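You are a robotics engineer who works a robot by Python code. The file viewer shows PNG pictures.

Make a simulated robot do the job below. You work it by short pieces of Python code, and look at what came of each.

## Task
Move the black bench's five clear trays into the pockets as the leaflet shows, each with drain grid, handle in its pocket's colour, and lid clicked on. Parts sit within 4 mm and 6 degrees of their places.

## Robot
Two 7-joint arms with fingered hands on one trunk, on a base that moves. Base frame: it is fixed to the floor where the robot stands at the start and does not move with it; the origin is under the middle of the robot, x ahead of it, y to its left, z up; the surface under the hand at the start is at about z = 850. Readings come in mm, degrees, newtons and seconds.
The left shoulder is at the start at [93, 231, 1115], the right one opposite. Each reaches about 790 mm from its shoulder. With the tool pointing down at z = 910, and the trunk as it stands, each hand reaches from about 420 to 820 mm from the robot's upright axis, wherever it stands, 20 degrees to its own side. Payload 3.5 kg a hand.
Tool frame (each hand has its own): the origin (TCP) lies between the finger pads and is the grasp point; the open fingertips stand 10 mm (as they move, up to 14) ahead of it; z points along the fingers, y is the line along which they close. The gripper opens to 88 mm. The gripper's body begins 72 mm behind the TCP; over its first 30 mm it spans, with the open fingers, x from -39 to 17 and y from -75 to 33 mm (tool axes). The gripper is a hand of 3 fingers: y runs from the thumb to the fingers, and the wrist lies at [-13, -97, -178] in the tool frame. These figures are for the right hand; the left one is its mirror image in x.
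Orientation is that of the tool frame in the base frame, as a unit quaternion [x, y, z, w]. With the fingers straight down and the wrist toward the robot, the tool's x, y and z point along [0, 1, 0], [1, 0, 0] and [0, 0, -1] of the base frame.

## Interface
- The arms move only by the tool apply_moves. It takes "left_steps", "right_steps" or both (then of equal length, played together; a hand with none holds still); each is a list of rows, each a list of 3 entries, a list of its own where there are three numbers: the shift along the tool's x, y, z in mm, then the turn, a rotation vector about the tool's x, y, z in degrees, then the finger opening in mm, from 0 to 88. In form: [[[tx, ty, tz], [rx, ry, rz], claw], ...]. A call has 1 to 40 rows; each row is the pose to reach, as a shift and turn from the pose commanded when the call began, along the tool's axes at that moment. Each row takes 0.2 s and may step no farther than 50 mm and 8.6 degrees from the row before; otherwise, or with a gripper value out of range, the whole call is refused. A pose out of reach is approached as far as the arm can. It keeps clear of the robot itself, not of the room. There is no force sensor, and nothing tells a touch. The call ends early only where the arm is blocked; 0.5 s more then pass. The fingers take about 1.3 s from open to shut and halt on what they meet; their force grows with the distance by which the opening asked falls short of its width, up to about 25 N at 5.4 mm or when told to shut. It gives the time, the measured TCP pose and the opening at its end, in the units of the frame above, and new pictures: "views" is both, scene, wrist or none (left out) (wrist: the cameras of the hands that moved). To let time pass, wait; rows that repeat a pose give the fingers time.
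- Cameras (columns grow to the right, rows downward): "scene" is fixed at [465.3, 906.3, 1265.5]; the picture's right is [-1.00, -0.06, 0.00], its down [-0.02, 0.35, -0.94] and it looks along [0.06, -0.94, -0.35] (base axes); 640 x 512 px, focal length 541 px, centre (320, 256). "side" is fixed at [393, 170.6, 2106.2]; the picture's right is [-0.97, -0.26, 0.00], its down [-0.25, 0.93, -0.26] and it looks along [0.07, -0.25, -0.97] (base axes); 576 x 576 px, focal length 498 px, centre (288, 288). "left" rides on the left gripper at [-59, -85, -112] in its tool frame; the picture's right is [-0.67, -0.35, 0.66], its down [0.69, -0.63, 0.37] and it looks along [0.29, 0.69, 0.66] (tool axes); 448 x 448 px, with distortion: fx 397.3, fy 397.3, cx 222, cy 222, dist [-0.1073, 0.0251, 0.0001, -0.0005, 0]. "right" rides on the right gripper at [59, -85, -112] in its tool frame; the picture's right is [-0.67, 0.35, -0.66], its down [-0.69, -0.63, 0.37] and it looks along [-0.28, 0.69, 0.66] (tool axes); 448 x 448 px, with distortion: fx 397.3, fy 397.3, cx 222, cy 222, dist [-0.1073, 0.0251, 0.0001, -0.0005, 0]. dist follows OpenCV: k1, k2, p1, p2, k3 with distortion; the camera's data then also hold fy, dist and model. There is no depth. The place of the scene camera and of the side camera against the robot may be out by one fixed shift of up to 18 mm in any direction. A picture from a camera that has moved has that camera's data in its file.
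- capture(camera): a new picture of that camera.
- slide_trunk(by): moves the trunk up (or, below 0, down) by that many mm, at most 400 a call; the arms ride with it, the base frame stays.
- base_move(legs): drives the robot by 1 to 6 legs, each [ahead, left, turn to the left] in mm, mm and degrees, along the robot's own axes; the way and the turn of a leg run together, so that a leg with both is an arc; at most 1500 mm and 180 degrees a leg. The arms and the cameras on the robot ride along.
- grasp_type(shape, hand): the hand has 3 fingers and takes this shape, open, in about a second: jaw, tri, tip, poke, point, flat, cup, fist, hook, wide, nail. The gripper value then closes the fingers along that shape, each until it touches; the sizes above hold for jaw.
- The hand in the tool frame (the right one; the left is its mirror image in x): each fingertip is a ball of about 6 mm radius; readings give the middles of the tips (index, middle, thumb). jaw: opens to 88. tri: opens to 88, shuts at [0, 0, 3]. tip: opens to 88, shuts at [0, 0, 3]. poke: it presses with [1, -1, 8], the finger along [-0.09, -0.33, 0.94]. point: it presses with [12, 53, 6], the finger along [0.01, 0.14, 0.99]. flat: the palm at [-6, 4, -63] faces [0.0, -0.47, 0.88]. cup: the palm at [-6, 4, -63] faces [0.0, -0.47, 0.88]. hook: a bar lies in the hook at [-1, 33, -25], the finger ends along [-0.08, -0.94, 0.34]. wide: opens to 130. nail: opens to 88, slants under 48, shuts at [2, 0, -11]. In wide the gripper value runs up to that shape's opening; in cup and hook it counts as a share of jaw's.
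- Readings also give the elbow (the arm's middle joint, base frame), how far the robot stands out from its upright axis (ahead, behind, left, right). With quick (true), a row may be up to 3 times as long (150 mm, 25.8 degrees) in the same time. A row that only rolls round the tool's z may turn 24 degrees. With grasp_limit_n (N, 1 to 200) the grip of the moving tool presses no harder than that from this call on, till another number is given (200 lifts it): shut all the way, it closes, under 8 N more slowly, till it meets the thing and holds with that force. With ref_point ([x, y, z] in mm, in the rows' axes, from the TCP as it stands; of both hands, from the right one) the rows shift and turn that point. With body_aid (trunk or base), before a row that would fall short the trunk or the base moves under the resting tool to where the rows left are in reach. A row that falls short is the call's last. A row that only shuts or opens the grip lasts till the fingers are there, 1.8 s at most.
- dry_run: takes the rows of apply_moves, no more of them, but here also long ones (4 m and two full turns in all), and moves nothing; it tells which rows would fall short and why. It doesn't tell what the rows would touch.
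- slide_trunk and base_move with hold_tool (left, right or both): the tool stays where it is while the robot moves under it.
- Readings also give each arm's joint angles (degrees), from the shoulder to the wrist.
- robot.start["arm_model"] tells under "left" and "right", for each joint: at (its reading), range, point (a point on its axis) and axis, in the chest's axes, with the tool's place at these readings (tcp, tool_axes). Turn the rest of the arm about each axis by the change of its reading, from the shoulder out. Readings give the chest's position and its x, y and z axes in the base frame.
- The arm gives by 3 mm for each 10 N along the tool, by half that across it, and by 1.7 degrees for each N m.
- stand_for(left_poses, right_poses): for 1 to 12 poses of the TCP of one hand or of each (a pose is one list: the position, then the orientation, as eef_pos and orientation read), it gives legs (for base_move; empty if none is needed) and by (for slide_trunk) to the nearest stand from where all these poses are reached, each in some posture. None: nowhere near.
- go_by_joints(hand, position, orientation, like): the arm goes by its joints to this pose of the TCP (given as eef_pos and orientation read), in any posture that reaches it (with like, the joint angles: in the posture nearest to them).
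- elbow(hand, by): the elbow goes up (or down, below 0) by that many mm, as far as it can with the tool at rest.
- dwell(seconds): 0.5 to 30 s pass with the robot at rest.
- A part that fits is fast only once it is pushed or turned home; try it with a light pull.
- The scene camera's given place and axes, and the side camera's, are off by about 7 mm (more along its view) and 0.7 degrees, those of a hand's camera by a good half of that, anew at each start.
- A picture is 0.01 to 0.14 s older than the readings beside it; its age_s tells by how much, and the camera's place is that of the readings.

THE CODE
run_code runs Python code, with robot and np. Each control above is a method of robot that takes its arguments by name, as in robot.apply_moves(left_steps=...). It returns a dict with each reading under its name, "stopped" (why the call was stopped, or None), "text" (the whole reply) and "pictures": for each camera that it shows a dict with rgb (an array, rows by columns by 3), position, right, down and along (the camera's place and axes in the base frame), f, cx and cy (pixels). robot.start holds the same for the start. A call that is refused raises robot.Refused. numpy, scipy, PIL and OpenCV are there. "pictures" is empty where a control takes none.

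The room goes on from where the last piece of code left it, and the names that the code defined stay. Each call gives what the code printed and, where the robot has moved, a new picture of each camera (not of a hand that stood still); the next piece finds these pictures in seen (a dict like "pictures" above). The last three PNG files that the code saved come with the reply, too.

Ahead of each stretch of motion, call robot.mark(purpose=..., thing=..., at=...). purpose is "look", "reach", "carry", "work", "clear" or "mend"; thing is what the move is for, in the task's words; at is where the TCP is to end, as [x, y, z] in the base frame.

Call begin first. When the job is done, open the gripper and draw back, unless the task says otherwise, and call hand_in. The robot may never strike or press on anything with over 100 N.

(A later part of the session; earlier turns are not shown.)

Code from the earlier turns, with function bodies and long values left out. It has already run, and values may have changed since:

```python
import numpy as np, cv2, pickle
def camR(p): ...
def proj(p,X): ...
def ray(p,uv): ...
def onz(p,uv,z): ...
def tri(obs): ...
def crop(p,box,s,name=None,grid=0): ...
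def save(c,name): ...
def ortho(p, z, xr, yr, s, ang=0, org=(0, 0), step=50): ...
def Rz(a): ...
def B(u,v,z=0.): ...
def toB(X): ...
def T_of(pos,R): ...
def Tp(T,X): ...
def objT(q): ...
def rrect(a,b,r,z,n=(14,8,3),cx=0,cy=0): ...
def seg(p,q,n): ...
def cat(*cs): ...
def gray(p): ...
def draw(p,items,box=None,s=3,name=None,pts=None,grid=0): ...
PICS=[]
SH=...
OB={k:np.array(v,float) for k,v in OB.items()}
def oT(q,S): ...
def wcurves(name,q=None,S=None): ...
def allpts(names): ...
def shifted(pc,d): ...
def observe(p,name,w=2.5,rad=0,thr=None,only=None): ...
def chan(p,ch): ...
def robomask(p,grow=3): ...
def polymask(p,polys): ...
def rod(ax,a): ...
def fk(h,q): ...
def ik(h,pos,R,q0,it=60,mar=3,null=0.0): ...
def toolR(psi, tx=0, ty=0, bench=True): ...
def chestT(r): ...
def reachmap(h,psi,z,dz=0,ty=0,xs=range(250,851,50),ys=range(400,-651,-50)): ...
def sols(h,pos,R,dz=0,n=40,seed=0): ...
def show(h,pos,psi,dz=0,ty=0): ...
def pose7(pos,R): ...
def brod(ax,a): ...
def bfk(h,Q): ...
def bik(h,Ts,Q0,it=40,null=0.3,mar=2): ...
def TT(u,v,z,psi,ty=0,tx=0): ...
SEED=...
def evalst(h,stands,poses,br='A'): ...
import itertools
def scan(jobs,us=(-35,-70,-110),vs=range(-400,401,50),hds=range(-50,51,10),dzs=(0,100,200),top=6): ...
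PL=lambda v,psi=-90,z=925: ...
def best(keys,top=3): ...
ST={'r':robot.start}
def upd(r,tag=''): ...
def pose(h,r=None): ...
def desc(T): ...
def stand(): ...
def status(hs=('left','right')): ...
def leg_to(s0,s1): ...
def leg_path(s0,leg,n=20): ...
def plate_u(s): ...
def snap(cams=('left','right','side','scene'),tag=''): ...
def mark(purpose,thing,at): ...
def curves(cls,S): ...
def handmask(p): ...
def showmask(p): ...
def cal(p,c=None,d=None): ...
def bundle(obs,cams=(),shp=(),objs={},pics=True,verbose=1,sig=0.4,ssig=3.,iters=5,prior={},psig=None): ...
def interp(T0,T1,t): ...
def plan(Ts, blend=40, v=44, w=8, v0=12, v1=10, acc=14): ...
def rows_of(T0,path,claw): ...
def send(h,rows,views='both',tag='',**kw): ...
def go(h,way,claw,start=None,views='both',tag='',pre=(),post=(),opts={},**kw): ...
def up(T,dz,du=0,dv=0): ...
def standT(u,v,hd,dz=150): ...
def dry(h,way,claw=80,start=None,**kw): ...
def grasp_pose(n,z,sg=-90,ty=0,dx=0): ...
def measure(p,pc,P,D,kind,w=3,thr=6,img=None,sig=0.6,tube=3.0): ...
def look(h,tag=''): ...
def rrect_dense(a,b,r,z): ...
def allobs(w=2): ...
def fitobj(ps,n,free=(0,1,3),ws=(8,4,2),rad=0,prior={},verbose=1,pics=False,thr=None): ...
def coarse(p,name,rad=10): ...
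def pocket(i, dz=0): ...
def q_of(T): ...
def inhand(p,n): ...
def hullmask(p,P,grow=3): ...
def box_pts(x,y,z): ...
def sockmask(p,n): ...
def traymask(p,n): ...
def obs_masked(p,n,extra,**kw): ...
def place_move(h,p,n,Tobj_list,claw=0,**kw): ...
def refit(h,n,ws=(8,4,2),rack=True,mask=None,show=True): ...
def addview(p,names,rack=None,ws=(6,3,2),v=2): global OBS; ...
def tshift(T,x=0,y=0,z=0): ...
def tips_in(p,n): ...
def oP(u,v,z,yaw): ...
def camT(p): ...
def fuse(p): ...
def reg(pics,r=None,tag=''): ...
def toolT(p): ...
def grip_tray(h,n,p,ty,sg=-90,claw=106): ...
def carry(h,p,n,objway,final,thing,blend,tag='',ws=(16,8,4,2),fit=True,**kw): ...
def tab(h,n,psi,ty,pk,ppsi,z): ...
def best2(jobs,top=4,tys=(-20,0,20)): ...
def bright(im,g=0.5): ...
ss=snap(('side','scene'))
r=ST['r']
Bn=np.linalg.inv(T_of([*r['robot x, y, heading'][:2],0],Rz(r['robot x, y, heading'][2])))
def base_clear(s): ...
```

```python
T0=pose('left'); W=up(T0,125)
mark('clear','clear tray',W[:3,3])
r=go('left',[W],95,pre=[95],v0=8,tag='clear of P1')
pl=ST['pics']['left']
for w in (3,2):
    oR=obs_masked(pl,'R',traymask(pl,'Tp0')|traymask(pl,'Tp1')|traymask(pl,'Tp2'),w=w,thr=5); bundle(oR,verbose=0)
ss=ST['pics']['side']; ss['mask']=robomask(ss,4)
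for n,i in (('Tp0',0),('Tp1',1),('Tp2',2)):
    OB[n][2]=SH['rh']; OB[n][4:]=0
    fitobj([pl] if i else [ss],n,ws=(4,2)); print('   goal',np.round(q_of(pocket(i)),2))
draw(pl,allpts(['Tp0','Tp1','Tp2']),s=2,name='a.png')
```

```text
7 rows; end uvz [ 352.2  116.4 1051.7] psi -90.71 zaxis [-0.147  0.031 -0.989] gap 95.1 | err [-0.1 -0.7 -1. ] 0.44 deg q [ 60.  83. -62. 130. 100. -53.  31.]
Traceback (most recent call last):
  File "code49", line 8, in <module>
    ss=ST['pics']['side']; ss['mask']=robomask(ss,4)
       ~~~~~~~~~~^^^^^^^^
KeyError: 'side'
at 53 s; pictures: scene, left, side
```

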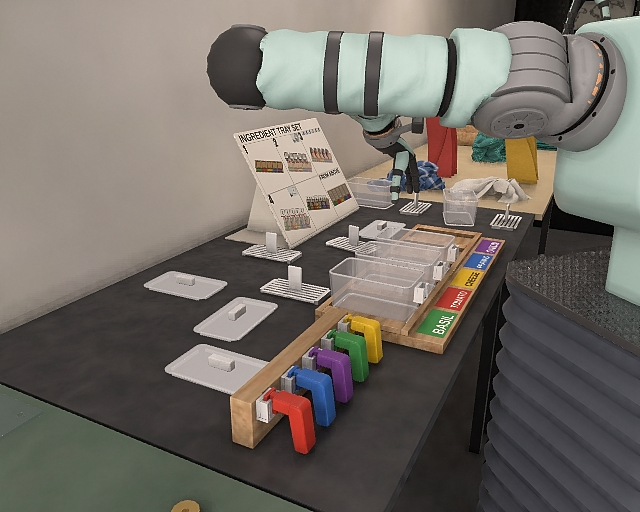

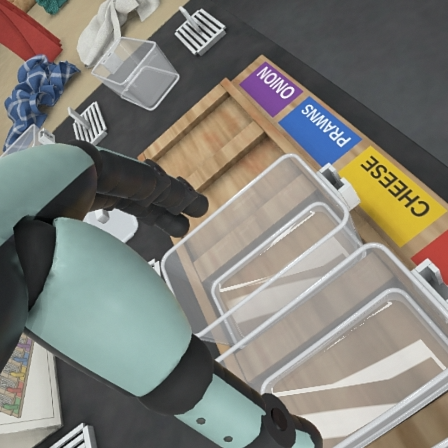

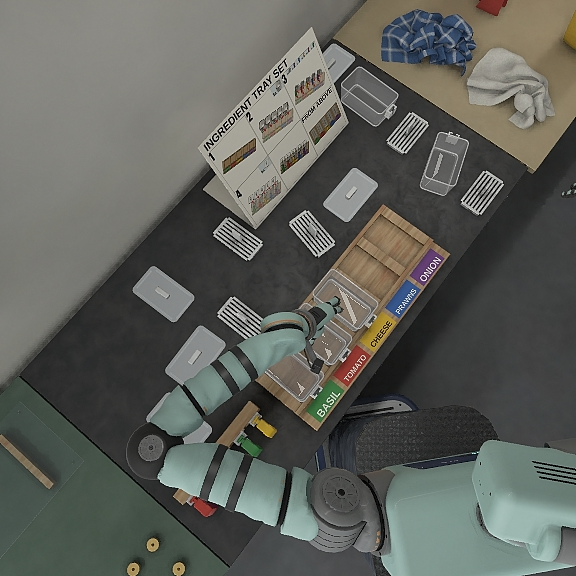

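```python
for n,i in (('Tp1',1),('Tp2',2)):
    OB[n][2]=SH['rh']; OB[n][4:]=0
    fitobj([pl],n,ws=(4,2)); print('   goal',np.round(q_of(pocket(i)),2))
S3=(-60,-440,22)
lg=leg_to(stand(),S3); pth=leg_path(stand(),lg); print(lg,np.round(pth[::4]),min(base_clear(s) for s in pth))
mark('reach','clear tray',B(380,-474,908))
r=upd(robot.base_move(legs=[lg])); status(); print(base_clear(stand()))
```

```text
le45:n64,0.12
Tp1 [359.91 116.15  17.91   0.56   0.     0.  ] [0.07 0.04 0.07]
   goal [360.1  115.9   17.91  -0.28   0.     0.  ]
le45:n87,0.21
Tp2 [360.79   7.22  17.91  -0.45   0.     0.  ] [0.06 0.06 0.09]
   goal [359.57   6.1   17.91  -0.28   0.     0.  ]
[109.28639212763412, -709.3832832134317, 64.6] [[ -42.  239.  -43.]
 [-110.  105.  -29.]
 [-145.  -41.  -15.]
 [-145. -192.   -2.]
 [-109. -338.   12.]] 56.36544709735993
t 56.8 stand [ -61.1 -441.9   22.5] chest [-243.3, -378.4, 1249.5] trunk [-325.0, 129.0]
left uvz [ 216.  -130.4 1050.3] psi -25.53 zaxis [-0.088 -0.118 -0.989] gap 95.1 q [60.2, 82.9, -61.7, 130.1, 100.0, -53.2, 30.8] elbow [ -92.   97. 1272.]
right uvz [ 438.4 -497.2 1335.6] psi 22.53 zaxis [-0.005 -0.002 -1.   ] gap 87.9 q [106.7, 83.3, -61.5, 110.3, -122.4, 109.9, -162.3] elbow [ 292. -805. 1397.]
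56.70850570668118
at 57 s; pictures: scene, right, left, side
```

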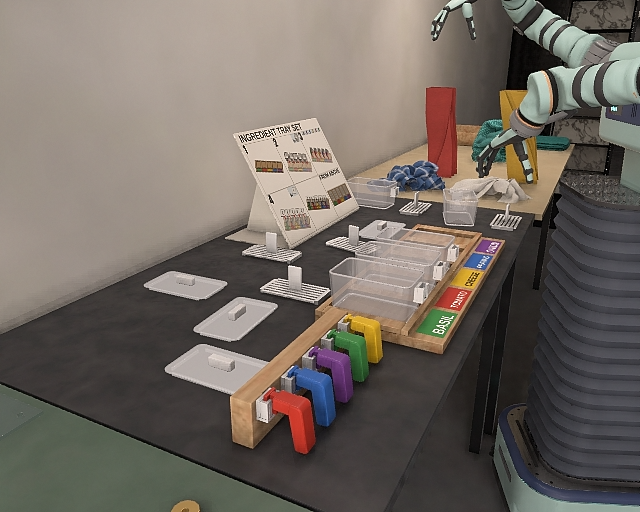

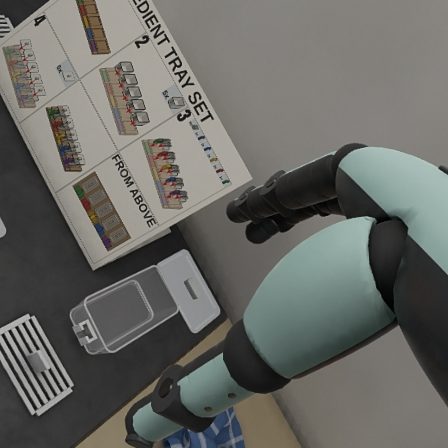

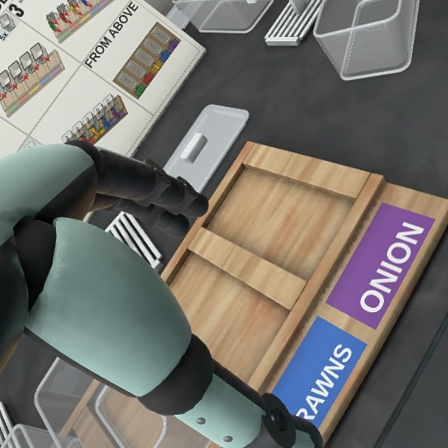

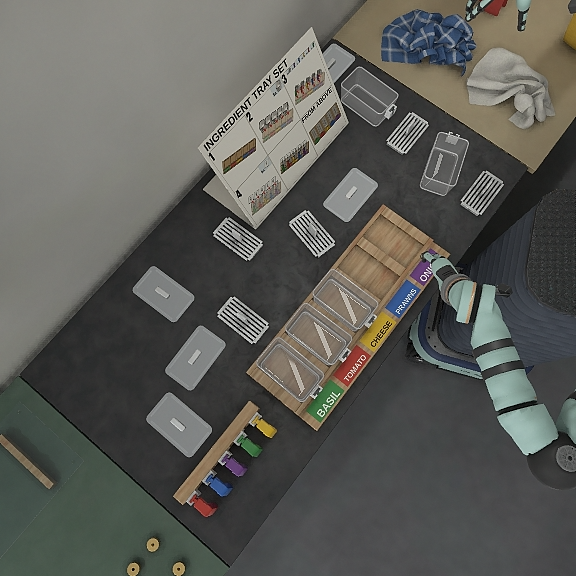

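```python
S3p=reg(seen,ST['r'],'S3')
for k in('left','right'): S3p[k]['mask']=handmask(S3p[k])
def placedmask(p): 
    m=np.zeros(p['rgb'].shape[:2],bool)
    for n in OB:
        if n[:2]=='Tp':
            uv=proj(cal(p),allpts([n])[0])
            if (uv>-5000).all(): m|=traymask(p,n)
    return m
o=addview(S3p['right'],['T4','G4'],v=1,ws=(3,2)); o=addview(S3p['left'],['T5','L4'],rack=placedmask(S3p['left']),v=2,ws=(3,2))
S3p['right']['mask']|=traymask(S3p['right'],'T4'); o=addview(S3p['right'],['L5'],v=0,ws=(3,2)); print(OB['L5'],OB['T4'],OB['T5'],OB['R'])
for n in('Tp0','Tp1','Tp2'): OB[n][2]=SH['rh']; OB[n][4:]=0; fitobj([S3p['side']],n,ws=(2,2))
print([np.round(q_of(pocket(i))[:2],1) for i in range(5)])
T0=pose('left'); pq=q_of(pocket(3))
for ty in (0,-10):
    G=tshift(grasp_pose('T5',57,-90,ty,-8),y=2); way=[up(G,110,-20,40),up(G,42)]
    _=dry('left',way+[G,up(G,110),TT(pq[0]-8,pq[1],1025,-90,ty),TT(pq[0]-8,pq[1],927,-90,ty)],106,blend=[50,0,0,40,40])
```

```text
sc0:n1115,0.17 le2:n316,0.13 ri1:n289,0.11 si7:n509,0.11 le6:n310,0.11 ri5:n290,0.11 ri9:n249,0.09 le10:n246,0.12 si15:n289,0.13 le14:n69,0.11 le19:n60,0.16 le25:n63,0.12 le33:n59,0.18 ri47:n133,0.09
le2:n316,0.13 ri1:n289,0.11 si7:n509,0.10 le6:n310,0.11 ri5:n290,0.10 ri9:n249,0.10 le10:n246,0.12 si15:n289,0.13 le14:n69,0.12 le19:n60,0.17 le25:n63,0.11 le33:n59,0.16 ri47:n133,0.10 le48:n185,0.16
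scene [ -6.45  -7.8  -23.8    0.16   0.56  -0.09] [0.9  1.09 0.84 0.02 0.04 0.02]
side [ -1.53   3.64 -13.32  -0.08   0.04   0.21] [1.04 0.95 1.03 0.04 0.04 0.04]
left [ 0.87  0.69  4.35  0.18  0.23 -0.15] [0.74 0.4  0.8  0.04 0.04 0.04]
right [-0.85 -0.37 -0.92  0.06 -0.06  0.33] [0.73 0.63 0.84 0.05 0.05 0.05]
{'zb': 850.74, 'ta': 72.35, 'tb': 42.46, 'tr': 11.52, 'tH': 70.04, 'ba': 67.79, 'bb': 37.91, 'br': 11.68, 'la': 74.85, 'lb': 44.89, 'lr': 13.41, 'lz': 7.41, 'ga': 63.91, 'gb': 34.01, 'gz': 8.07, 'rp': 109.82, 'rw': 41.43, 'rl': 71.58, 'rt': 11.27, 'rH': 26.86, 'rh': 17.99, 'ro': 288.33, 'lx0': 89.0, 'lx1': 135.43, 'lw': 48.82} sd zb 1.2
 pic 14 left [ 0.3   0.09  0.54 -0.01 -0.06  0.09]
 pic 19 left [-0.12  0.07  0.23 -0.01  0.09 -0.01]
 pic 25 left [-0.52 -0.35 -0.24 -0.02  0.01  0.01]
 pic 33 left [ 0.44  0.2  -0.21  0.01 -0.01 -0.04]
 pic 47 right [ 0.26 -0.18 -0.07  0.03  0.04 -0.01]
 pic 48 left [-0.14  0.05 -0.28  0.04 -0.03 -0.03]
[ 825.73493363 -555.09934199    0.           89.26723346] [ 665.42668366 -518.95244413    0.           -3.17589614] [ 378.65302717 -474.78278995    0.          107.6922758 ] [359.57100544   6.05993259   0.          -0.27939049]
si49:n107,0.30
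Tp0 [360.15 225.24  18.    -1.16   0.     0.  ] [0.17 0.13 0.19]
si49:n100,0.29
Tp1 [359.36 116.08  18.     0.68   0.     0.  ] [0.17 0.14 0.21]
si49:n104,0.17
Tp2 [360.03   7.37  18.    -0.34   0.     0.  ] [0.17 0.14 0.21]
[array([360.6, 225.7]), array([360.1, 115.9]), array([359.6,   6.1]), array([ 359. , -103.8]), array([ 358.5, -213.6])]
dry 31 rows: every row is in reach
dry 31 rows: every row is in reach
at 57 s; pictures: scene, side
```

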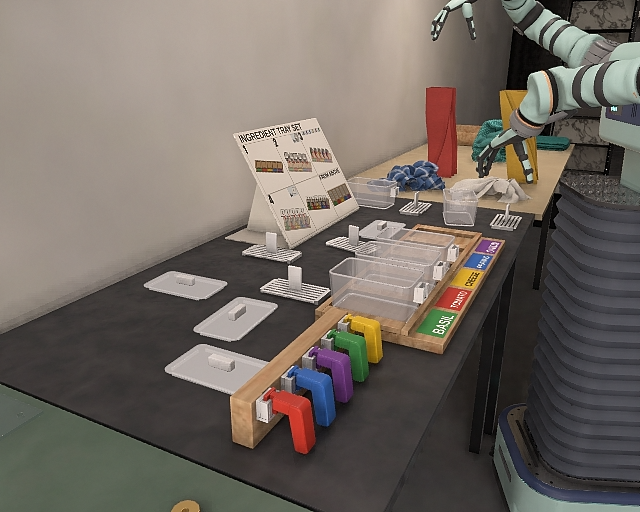

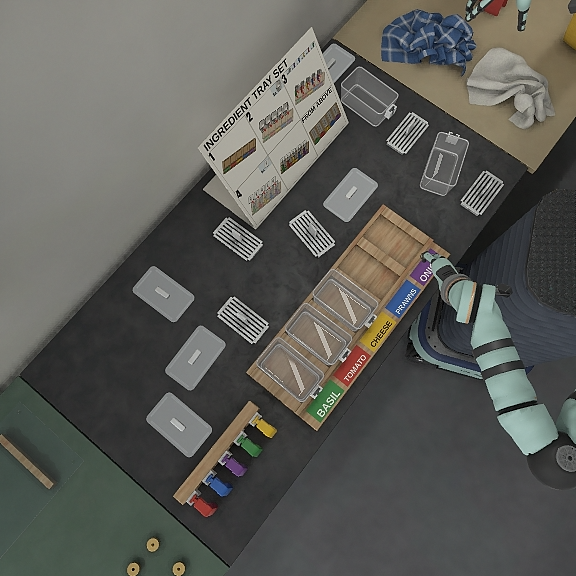

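```python
G=tshift(grasp_pose('T5',58,-90,0,-8),y=2); way=[up(G,110,-20,40),up(G,42)]
mark('reach','clear tray',G[:3,3])
r=go('left',way,[95,106,106],blend=50,tag='hover T5')
pl=ST['pics']['left']
o=addview(pl,['T5'],v=1)
draw(pl,allpts(['T5','G4','T4']),s=2,name='a.png',pts=np.concatenate([x['q'] for x in o])); print(OB['T5'],pl['d'])
```

```text
12 rows; end uvz [ 382.5 -482.9  952.6] psi 17.75 zaxis [-0.001 -0.002 -1.   ] gap 103.6 | err [-0.5 -1.1  1.9] 0.13 deg q [ 88.  -7. -87.  73.  74. -97. 130.]
ri1:n289,0.11 si7:n509,0.10 le6:n310,0.11 ri5:n290,0.10 ri9:n249,0.10 le10:n246,0.12 si15:n289,0.13 le14:n69,0.14 le19:n60,0.18 le25:n63,0.12 le33:n59,0.13 ri47:n174,0.11 le48:n185,0.16 le51:n59,0.22
[ 378.51829609 -475.09393223    0.          107.66830473] [ 0.21927844  0.09931367  0.5820892  -0.01097254 -0.00488648  0.01174322]
at 60 s; pictures: scene, right, left, side, a.png
```

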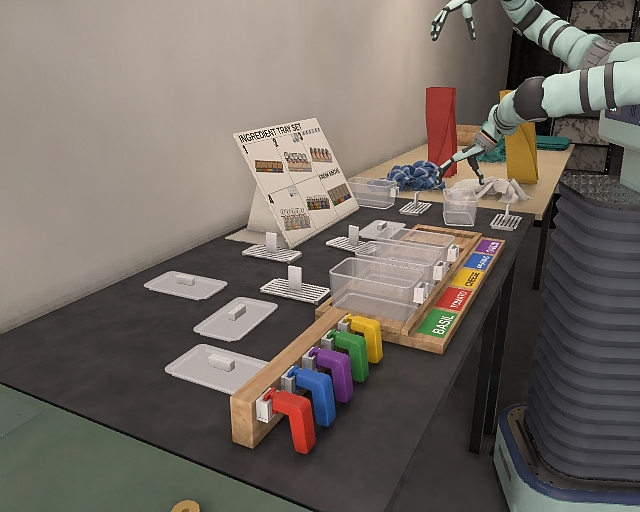

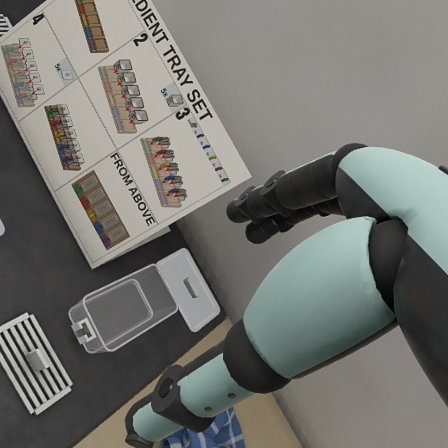

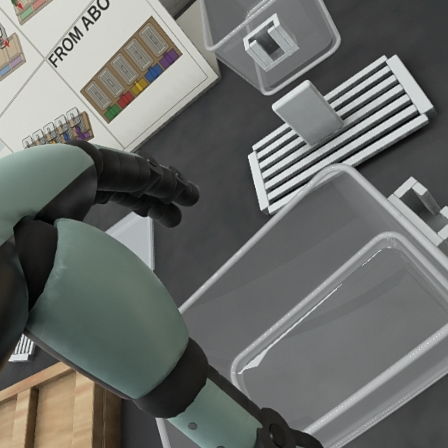

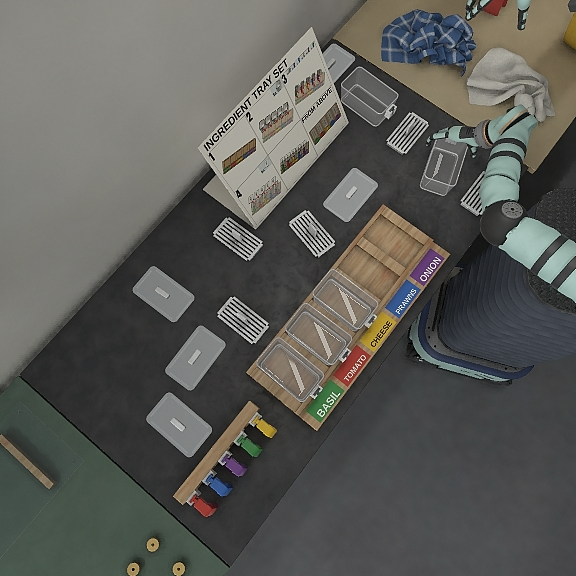

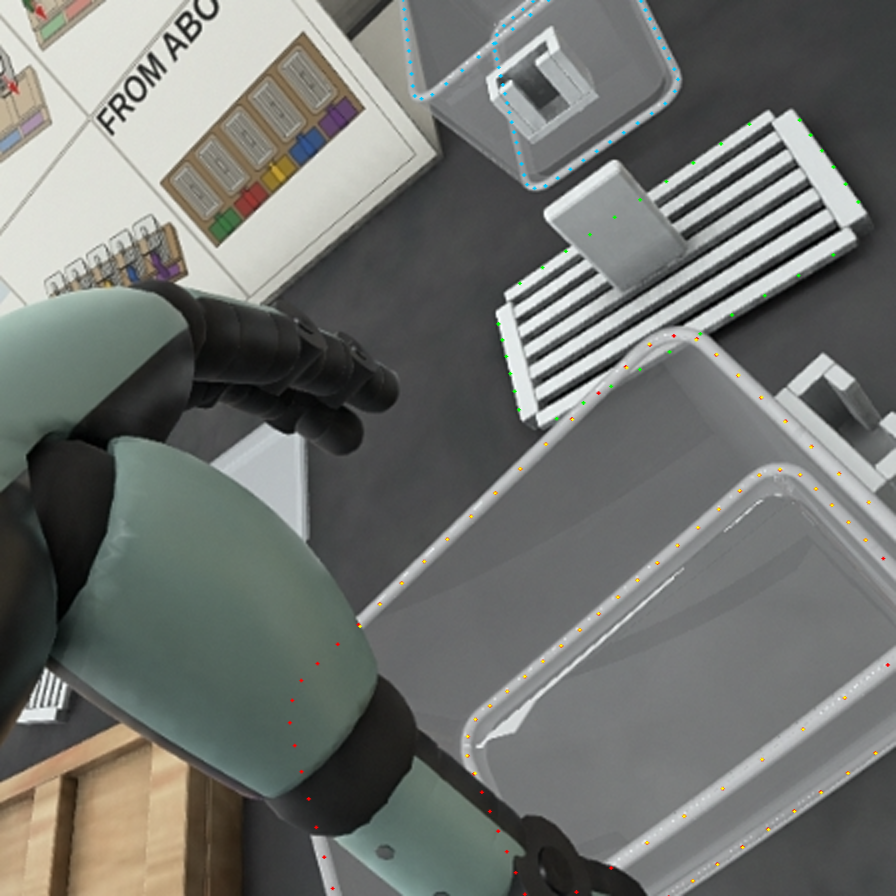

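```python
def grip_tray(h,n,p,ty,sg=-90,claw=106,z=58.5):
    G=tshift(grasp_pose(n,z,sg,ty,-9),y=1.5)
    r=go(h,[G],claw,start=toolT(p),post=[0],opts=dict(grasp_limit_n=20),tag='grip '+n,v=25)
    OB[n+'h']=np.r_[OB[n][:4],0,0]
    p=refit(h,n+'h',ws=(14,8,4,2),rack=False); tips_in(p,n+'h'); return p
pl=grip_tray('left','T5',pl,0,claw=106)
```

```text
4 rows; end uvz [ 381.4 -483.4  908.8] psi 17.66 zaxis [-0.001 -0.002 -1.   ] gap 92.3 | err [-1.3 -0.2  0. ] 0.11 deg q [ 83. -10. -91.  68.  68. -92. 129.]
le53:n52,0.17
T5h [ 375.5  -475.45   -0.67  107.43   -0.01   -0.03] [0.08 0.06 0.12 0.07 0.05 0.06]
tips in part [[-14.4, -56.6, 58.5], [-0.0, -48.9, 57.0], [-9.2, 54.7, 62.7]]
at 62 s; pictures: scene, left, side, a.png
```

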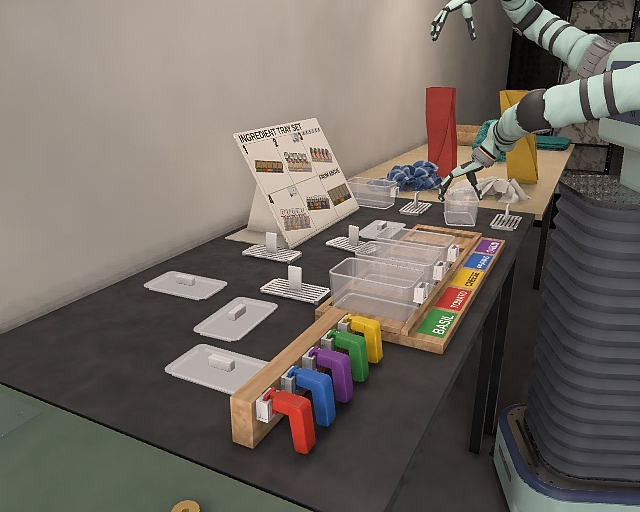

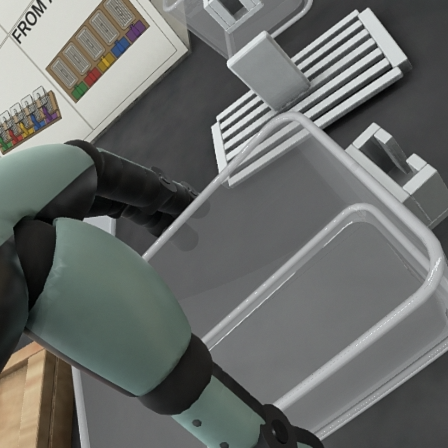

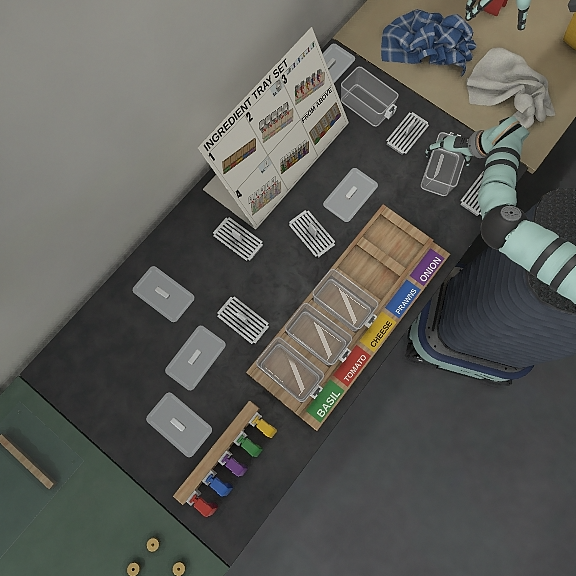

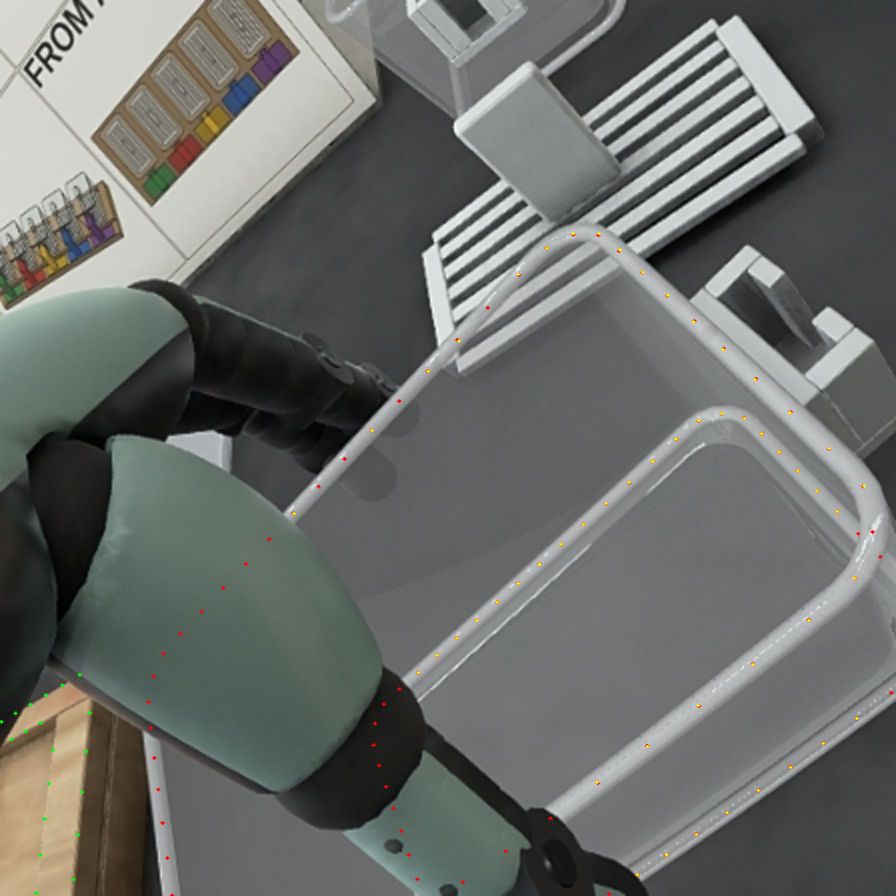

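```python
q=OB['T5h']; pq=q_of(pocket(3))
pl=carry('left',pl,'T5h',[oP(q[0],q[1],85,q[3]-5),oP(pq[0]+3,pq[1]-40,105,8),oP(pq[0]+1,pq[1],80,0),pocket(3,9+13)],pocket(3),'clear tray',[35,25,20],tag='T5 over pocket',pre=[0,0])
```

```text
dry 19 rows: every row is in reach
21 rows; end uvz [ 352.8 -110.5  948.8] psi -90.04 zaxis [-0.002  0.002 -1.   ] gap 83.9 | err [ 3.  -2.7 -0.7] 0.04 deg q [ 68.  43. -69.  65. 144. -88. -61.]
le55:n50,0.13
T5h [ 362.69 -107.88   37.54    0.17   -2.23   -1.43] [0.06 0.08 0.12 0.08 0.05 0.06]
pic d [ 0.33 -0.05 -0.71  0.    0.04 -0.02] 22
tips in part [[-14.5, -53.9, 58.1], [0.6, -47.2, 56.6], [-9.4, 50.4, 63.9]]
goal [ 359.01 -103.92   17.98   -0.3     0.      0.  ]
at 68 s; pictures: scene, left, side, a.png
```

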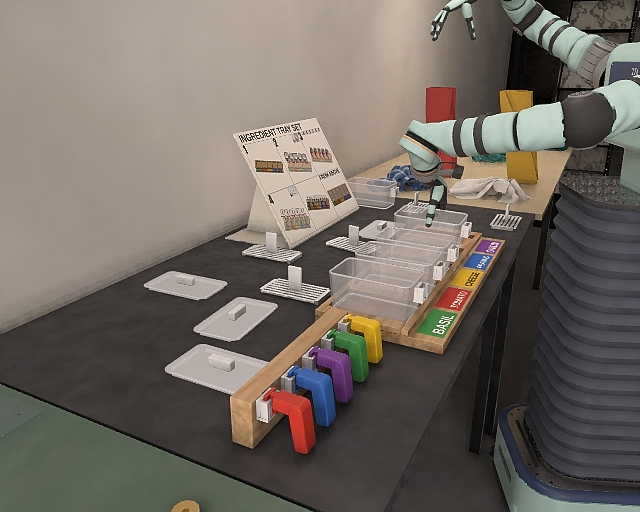

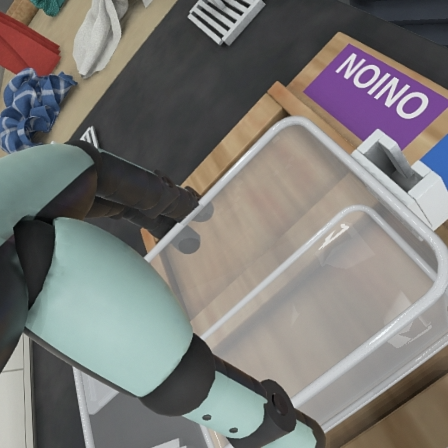

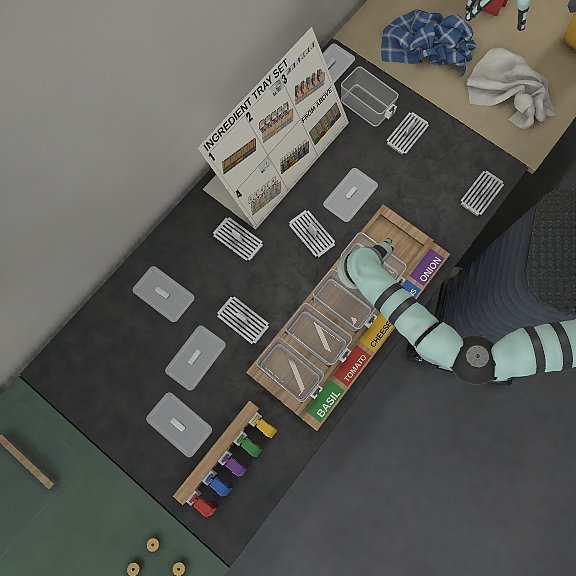

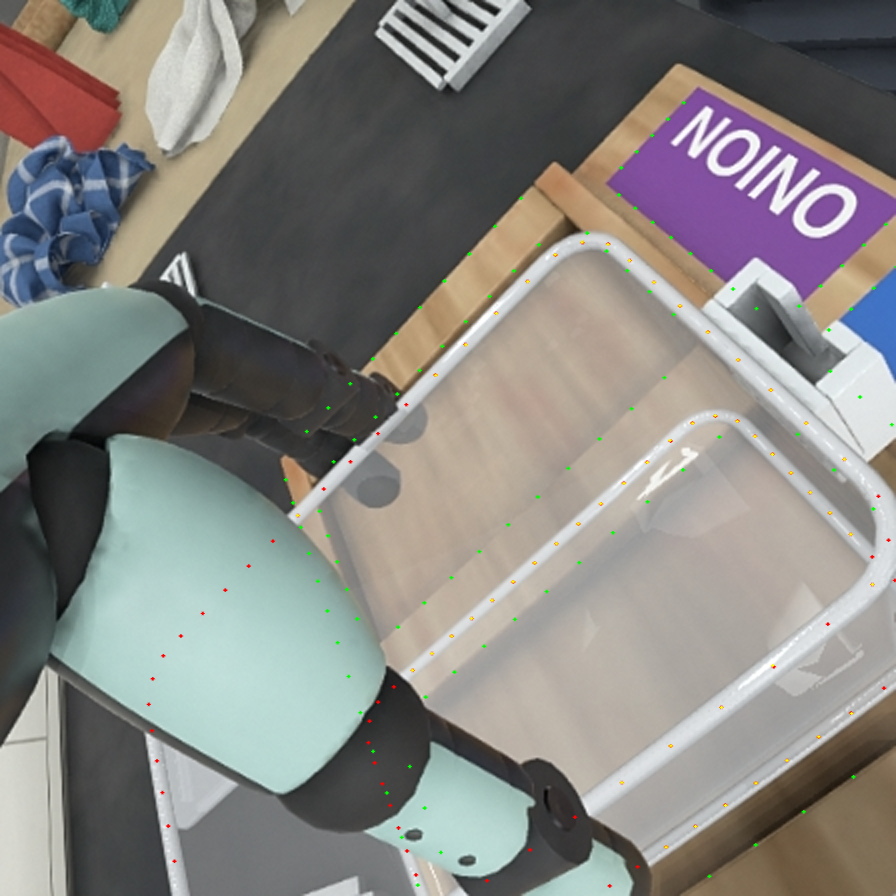

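```python
def settle_tray(h,p,n,i):
    r=place_move(h,p,n,[pocket(i,12.5)],v=9,w=2,v0=5,v1=3,tag=n+' at rails')
    p=ST['pics'][h]; p=refit(h,n,show=False); d=OB[n]-q_of(pocket(i)); print('off',np.round(d,2))
    if max(abs(d[0]),abs(d[1]))<2.2 and max(abs(d[3:]))<1.2:
        G=pocket(i,-.3); a=oT(OB[n],SH); mid=interp(a,G,.35); mid[:2,3]=G[:2,3]; mid[:3,:3]=G[:3,:3]
        r=place_move(h,p,n,[mid,G],v=6,w=2,v0=3,v1=3,blend=0,tag=n+' seated')
        p=refit(h,n); print('off',np.round(OB[n]-q_of(pocket(i)),2))
    return p
pl=settle_tray('left',pl,'T5h',3)
```

```text
2 rows; end uvz [ 349.6 -106.9  942.9] psi -90.55 zaxis [-0.025  0.044 -0.999] gap 83.8 | err [-0.4  0.7 -0.2] 0.25 deg q [ 69.  43. -70.  65. 142. -89. -60.]
le57:n50,0.13
T5h [ 358.3  -103.09   30.34   -0.14    0.3    -0.03] [0.06 0.08 0.12 0.08 0.05 0.06]
pic d [-0.03 -0.12 -0.3  -0.02  0.02 -0.06] 32
off [-0.72  0.83 12.36  0.16  0.3  -0.03]
3 rows; end uvz [ 349.8 -107.   930.6] psi -90.65 zaxis [-0.026  0.038 -0.999] gap 84.0 | err [-0.3  0.6  0.2] 0.13 deg q [ 68.  41. -70.  62. 142. -89. -62.]
le59:n51,0.22
T5h [ 358.88 -103.64   17.09   -0.66   -0.18    0.07] [0.06 0.08 0.13 0.08 0.05 0.06]
pic d [-0.26 -0.39 -0.09  0.04 -0.02 -0.02] 30
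off [-0.13  0.28 -0.88 -0.37 -0.18  0.07]
at 69 s; pictures: scene, left, side, a.png
```

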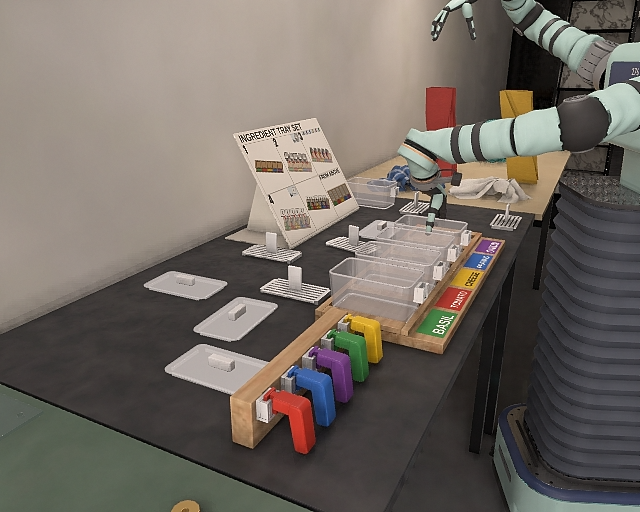

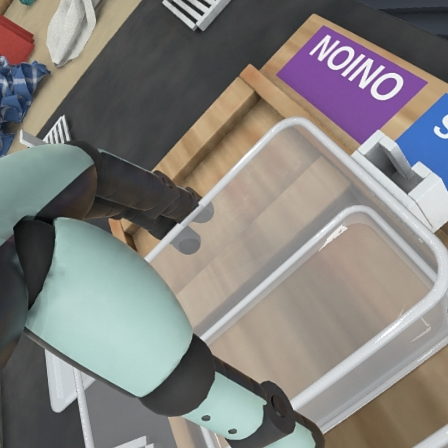

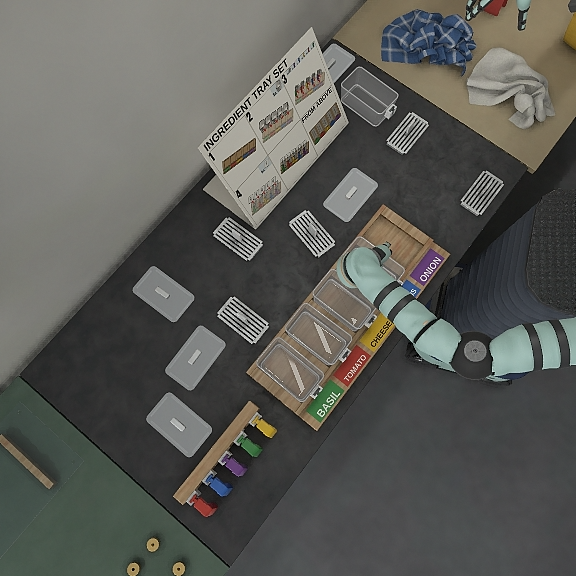

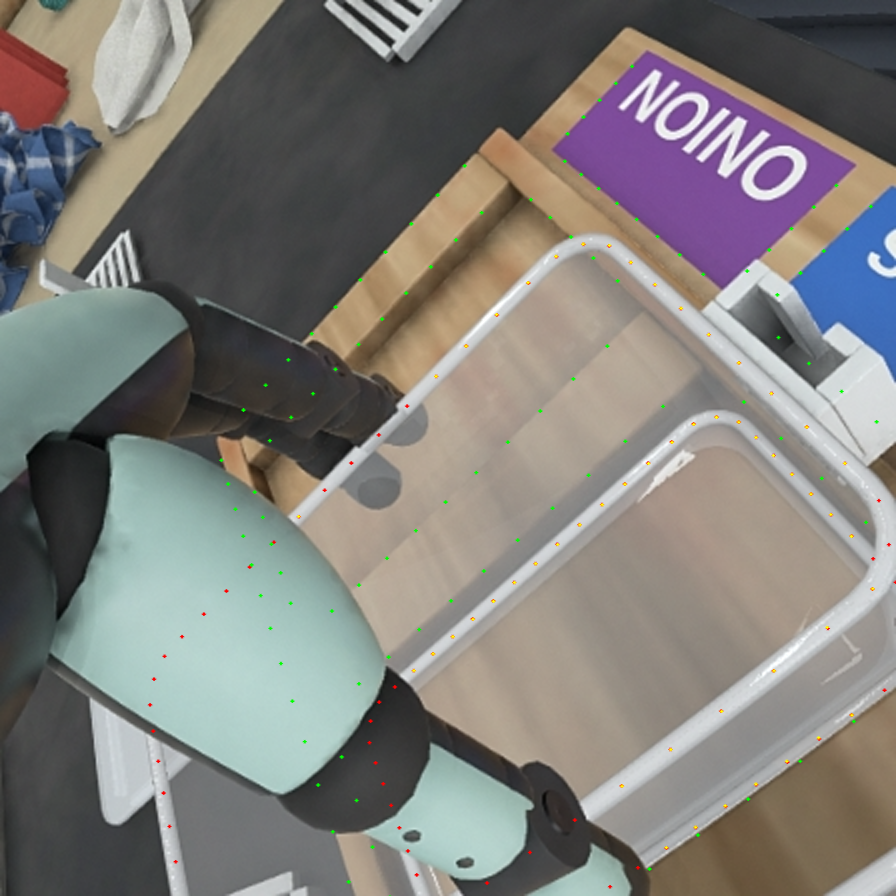

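```python
OB['Tp3']=OB['T5h'].copy()
T0=pose('left'); W=[up(T0,70),TT(300,10,1075,-75)]
r=dry('left',W,95,blend=35)
mark('clear','clear tray',W[-1][:3,3])
r=go('left',W,96,pre=[96],v0=8,blend=35,tag='clear of P3')
r=ST['r']; Ci=np.linalg.inv(chestT(r)); q0=np.array(r['right_joint angles'])
G=tshift(grasp_pose('T4',58.5,90,-20,-9),y=1.5)
def jointsim(h,T,seeds):
    for sd_ in seeds:
        Q,m,pt=bik(h,(Ci@T)[None],np.array([sd_],float),it=60); print('q',np.round(Q[0]),'margin',np.round(m))
        Qs=q0+np.linspace(0,1,9)[:,None]*(Q[0]-q0); p,R,ax,pt=bfk(h,Qs)
        print(np.round(toB(Tp(chestT(r),p))).astype(int).tolist())
    return Q[0]
Tm=TT(540,-540,1120,70,-15)
_=jointsim('right',Tm,SEED['A'][:1]+[[80,60,-70,90,-100,70,130]])
Q,m=evalst('right',[tuple(stand())+(150,)],[G,up(G,100,-20),TT(350,-214,1020,90,-20),TT(350,-214,925,90,-20)]); print(np.round(Q[0]),m)
```

```text
dry 8 rows: every row is in reach
9 rows; end uvz [ 299.9   11.1 1072.7] psi -75.22 zaxis [-0.002 -0.005 -1.   ] gap 93.5 | err [-0.1  1.1 -2.3] 0.39 deg q [ 71.  66. -64.  74. 156. -96. -50.]
q [ 42.  67. -18. 102. 102. -87.   6.] margin [42.]
[[434, -501, 1338], [388, -421, 1337], [351, -365, 1390], [368, -352, 1469], [452, -379, 1515], [561, -427, 1477], [629, -475, 1362], [617, -511, 1223], [540, -540, 1120]]
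q [  55.   81.  -43.  103. -111.   67.  145.] margin [27.]
[[434, -501, 1338], [455, -478, 1323], [484, -466, 1311], [516, -469, 1295], [544, -485, 1271], [560, -507, 1236], [562, -528, 1195], [553, -539, 1154], [540, -540, 1120]]
[[ 53.  45. -44.  44. 114. -57. -67.]
 [ 47.  45. -16.  66.  96. -82. -42.]
 [ 65.  27. -60. 102.  66. -81.  33.]
 [ 63.  26. -73.  95.  53. -64.  33.]] [[42.04970208 63.82835713 41.59606161 48.89077049]]
at 73 s; pictures: scene, left, side
```

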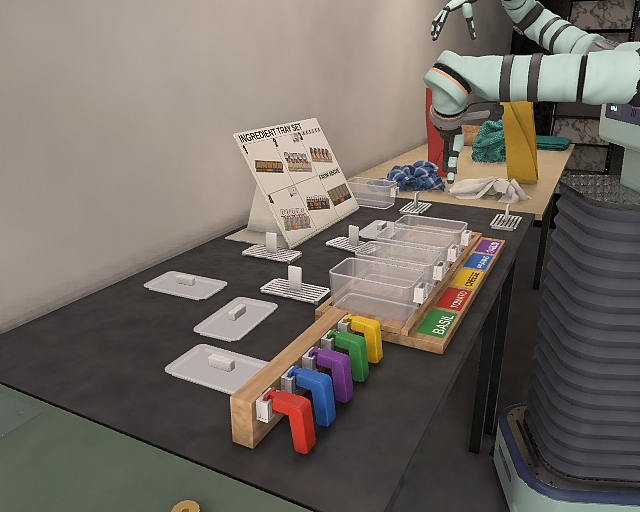

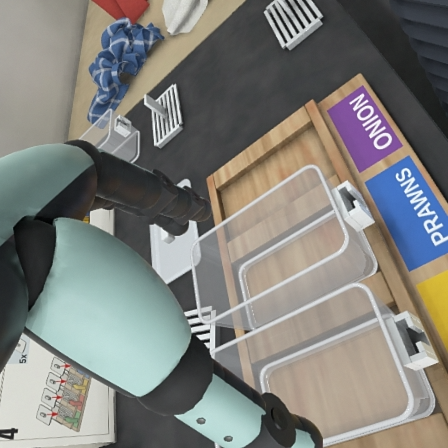

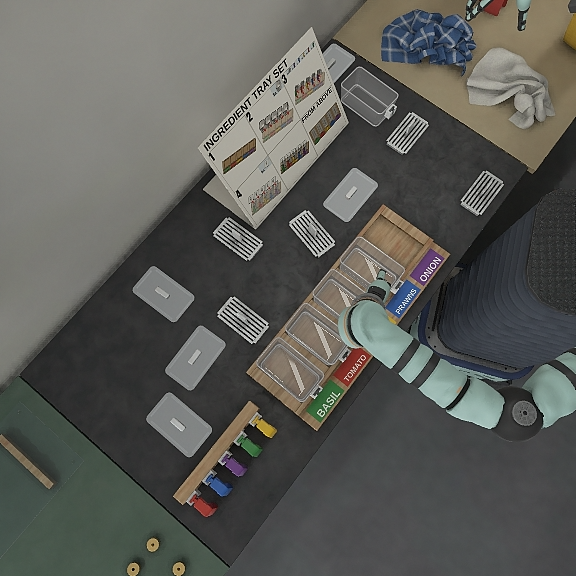

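```python
pl=ST['pics']['left']
Tm=TT(570,-535,1090,85,-18)
qt=jointsim('right',Tm,SEED['A'][:1])
mark('reach','clear tray',G[:3,3])
r=upd(robot.grasp_type(shape='wide',hand='right'))
try:
    p7=pose7(Tm[:3,3],Tm[:3,:3])
    r=upd(robot.go_by_joints(hand='right',position=p7[:3],orientation=p7[3:],like=[float(x) for x in qt])); status(); print(r['text'][:300])
except robot.Refused as e: print('refused',e)
```

```text
q [ 42.  60. -16.  91. 106. -88. -20.] margin [53.]
[[434, -501, 1338], [391, -417, 1341], [357, -360, 1399], [383, -348, 1483], [480, -381, 1528], [600, -436, 1480], [671, -485, 1348], [654, -516, 1197], [570, -535, 1090]]
t 78.1 stand [ -61.1 -441.8   22.5] chest [-242.3, -380.2, 1249.6] trunk [-325.0, 129.0]
left uvz [ 300.2   10.7 1072.8] psi -75.22 zaxis [-0.002 -0.005 -1.   ] gap 93.6 q [72.8, 67.0, -66.5, 74.0, 156.9, -95.2, -51.1] elbow [  -0.   74. 1264.]
right uvz [ 570.7 -535.6 1089.9] psi 85.25 zaxis [ 0.311 -0.027 -0.95 ] gap 129.7 q [42.0, 61.9, -17.2, 92.1, 107.0, -86.3, -19.4] elbow [ 311. -802. 1167.]
clock: 78.1
left_eef_pos: [279.6, -109.9, 1072.8]
left_orientation: [0.997, -0.076, -0.002, 0.002]
left_finger_gap: 93.6
left_shape: wide
left_fingertips: [[-5.1, 51.3, 1.0], [9.0, 53.8, 0.3], [0.6, -54.3, -1.3]]
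left_joint angles: [72.8, 67.0, -66.5, 74.0, 156.9, -95.2, -51.1]
left_elbow: [29.6, 68
at 78 s; pictures: scene, right, side
```

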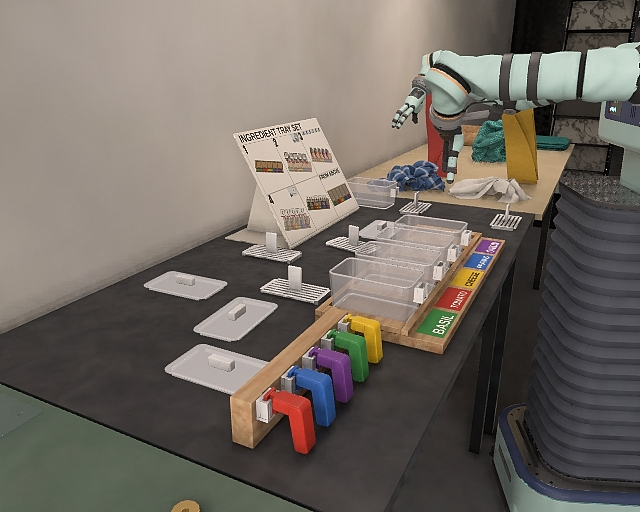

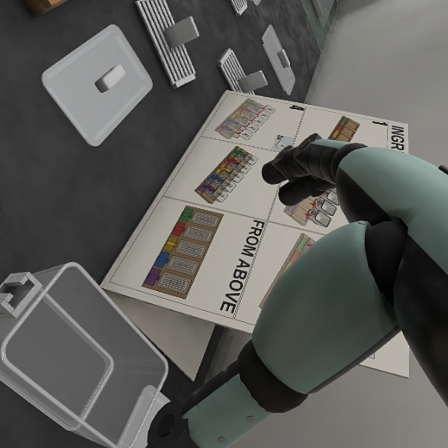

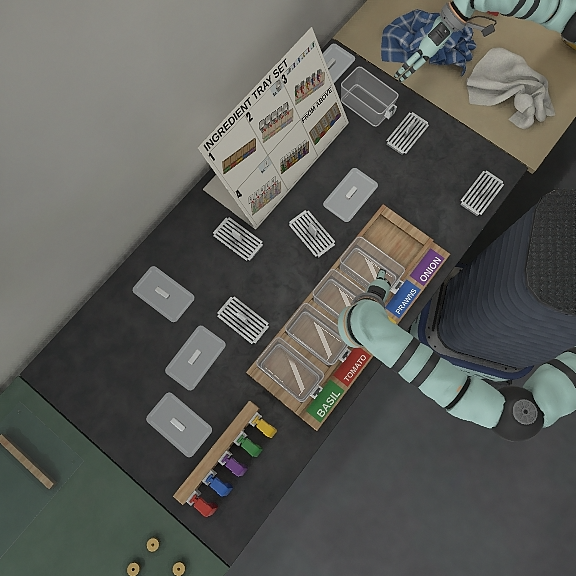

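```python
pr=reg({'right':seen['right']},ST['r'],'right pre T4')['right']; pr['mask']=handmask(pr)
o=addview(pr,['T4','L4'],v=1,ws=(4,2)); print(OB['T4'],pr['d'])
G=tshift(grasp_pose('T4',58.5,90,-20,-9),y=1.5); pq=q_of(pocket(4))
way=[up(G,100,-35),up(G,42,-12)]
r=dry('right',way+[G,up(G,100,-20),TT(pq[0]-9,pq[1],1020,90,-20),TT(pq[0]-9,pq[1],927,90,-20)],106,blend=[40,0,0,40,40])
if 'every row' in r['text']:
    r=go('right',way,106,blend=40,tag='hover T4')
    pr=ST['pics']['right']; o=addview(pr,['T4'],v=2)
    draw(pr,allpts(['T4','L5']),s=2,name='a.png',pts=np.concatenate([x['q'] for x in o])); print(OB['T4'],pr['d'])
```

```text
si7:n509,0.10 le6:n310,0.11 ri5:n290,0.11 ri9:n249,0.10 le10:n246,0.11 si15:n289,0.13 le14:n69,0.14 le19:n60,0.17 le25:n63,0.11 le33:n59,0.15 ri47:n174,0.12 le48:n185,0.16 le51:n59,0.21 ri62:n144,0.37
[ 665.59267656 -519.61381719    0.           -3.16326441] [ 0.35441653 -0.1887801   0.04290168  0.03623279 -0.08300646  0.04689653]
dry 21 rows: every row is in reach
7 rows; end uvz [ 644.4 -517.5  951.7] psi 86.63 zaxis [ 0.334 -0.021 -0.942] gap 105.3 | err [-0.3  0.1  1.5] 0.51 deg q [ 45.  44. -20.  61.  96. -74. -50.]
le6:n310,0.11 ri5:n290,0.12 ri9:n249,0.10 le10:n246,0.11 si15:n289,0.13 le14:n69,0.13 le19:n60,0.17 le25:n63,0.10 le33:n59,0.16 ri47:n174,0.11 le48:n185,0.16 le51:n59,0.22 ri62:n144,0.36 ri64:n67,0.14
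scene [ -6.74  -6.9  -24.17   0.16   0.56  -0.09] [0.73 0.84 0.77 0.02 0.03 0.02]
side [ -2.01   3.09 -13.43  -0.1    0.06   0.21] [1.   0.85 0.99 0.04 0.04 0.03]
left [ 1.52  0.77  5.06  0.19  0.23 -0.15] [0.56 0.36 0.65 0.04 0.04 0.03]
right [-0.33 -0.34 -0.35  0.03 -0.12  0.32] [0.67 0.42 0.67 0.04 0.04 0.04]
{'zb': 849.64, 'ta': 72.4, 'tb': 42.52, 'tr': 11.47, 'tH': 70.12, 'ba': 67.85, 'bb': 37.98, 'br': 11.59, 'la': 74.96, 'lb': 44.86, 'lr': 13.34, 'lz': 7.33, 'ga': 63.98, 'gb': 34.05, 'gz': 8.06, 'rp': 109.93, 'rw': 41.47, 'rl': 71.65, 'rt': 11.28, 'rH': 26.85, 'rh': 17.98, 'ro': 288.62, 'lx0': 89.1, 'lx1': 135.73, 'lw': 48.87} sd zb 0.86
 pic 33 left [ 0.35  0.2  -0.21  0.01 -0.01 -0.04]
 pic 47 right [ 0.35 -0.05 -0.21  0.01  0.06 -0.03]
 pic 48 left [-0.12 -0.01 -0.34  0.04 -0.03 -0.03]
 pic 51 left [ 0.5  -0.13  0.4   0.    0.01  0.01]
 pic 62 right [ 0.3   0.23 -0.01  0.04 -0.08  0.05]
 pic 64 right [-0.   -0.71  0.14 -0.04 -0.01 -0.03]
[ 665.84097199 -519.6996278     0.           -3.11649795] [-0.00231294 -0.70984874  0.14163045 -0.04256159 -0.00547612 -0.02914749]
at 80 s; pictures: scene, right, side, a.png
```

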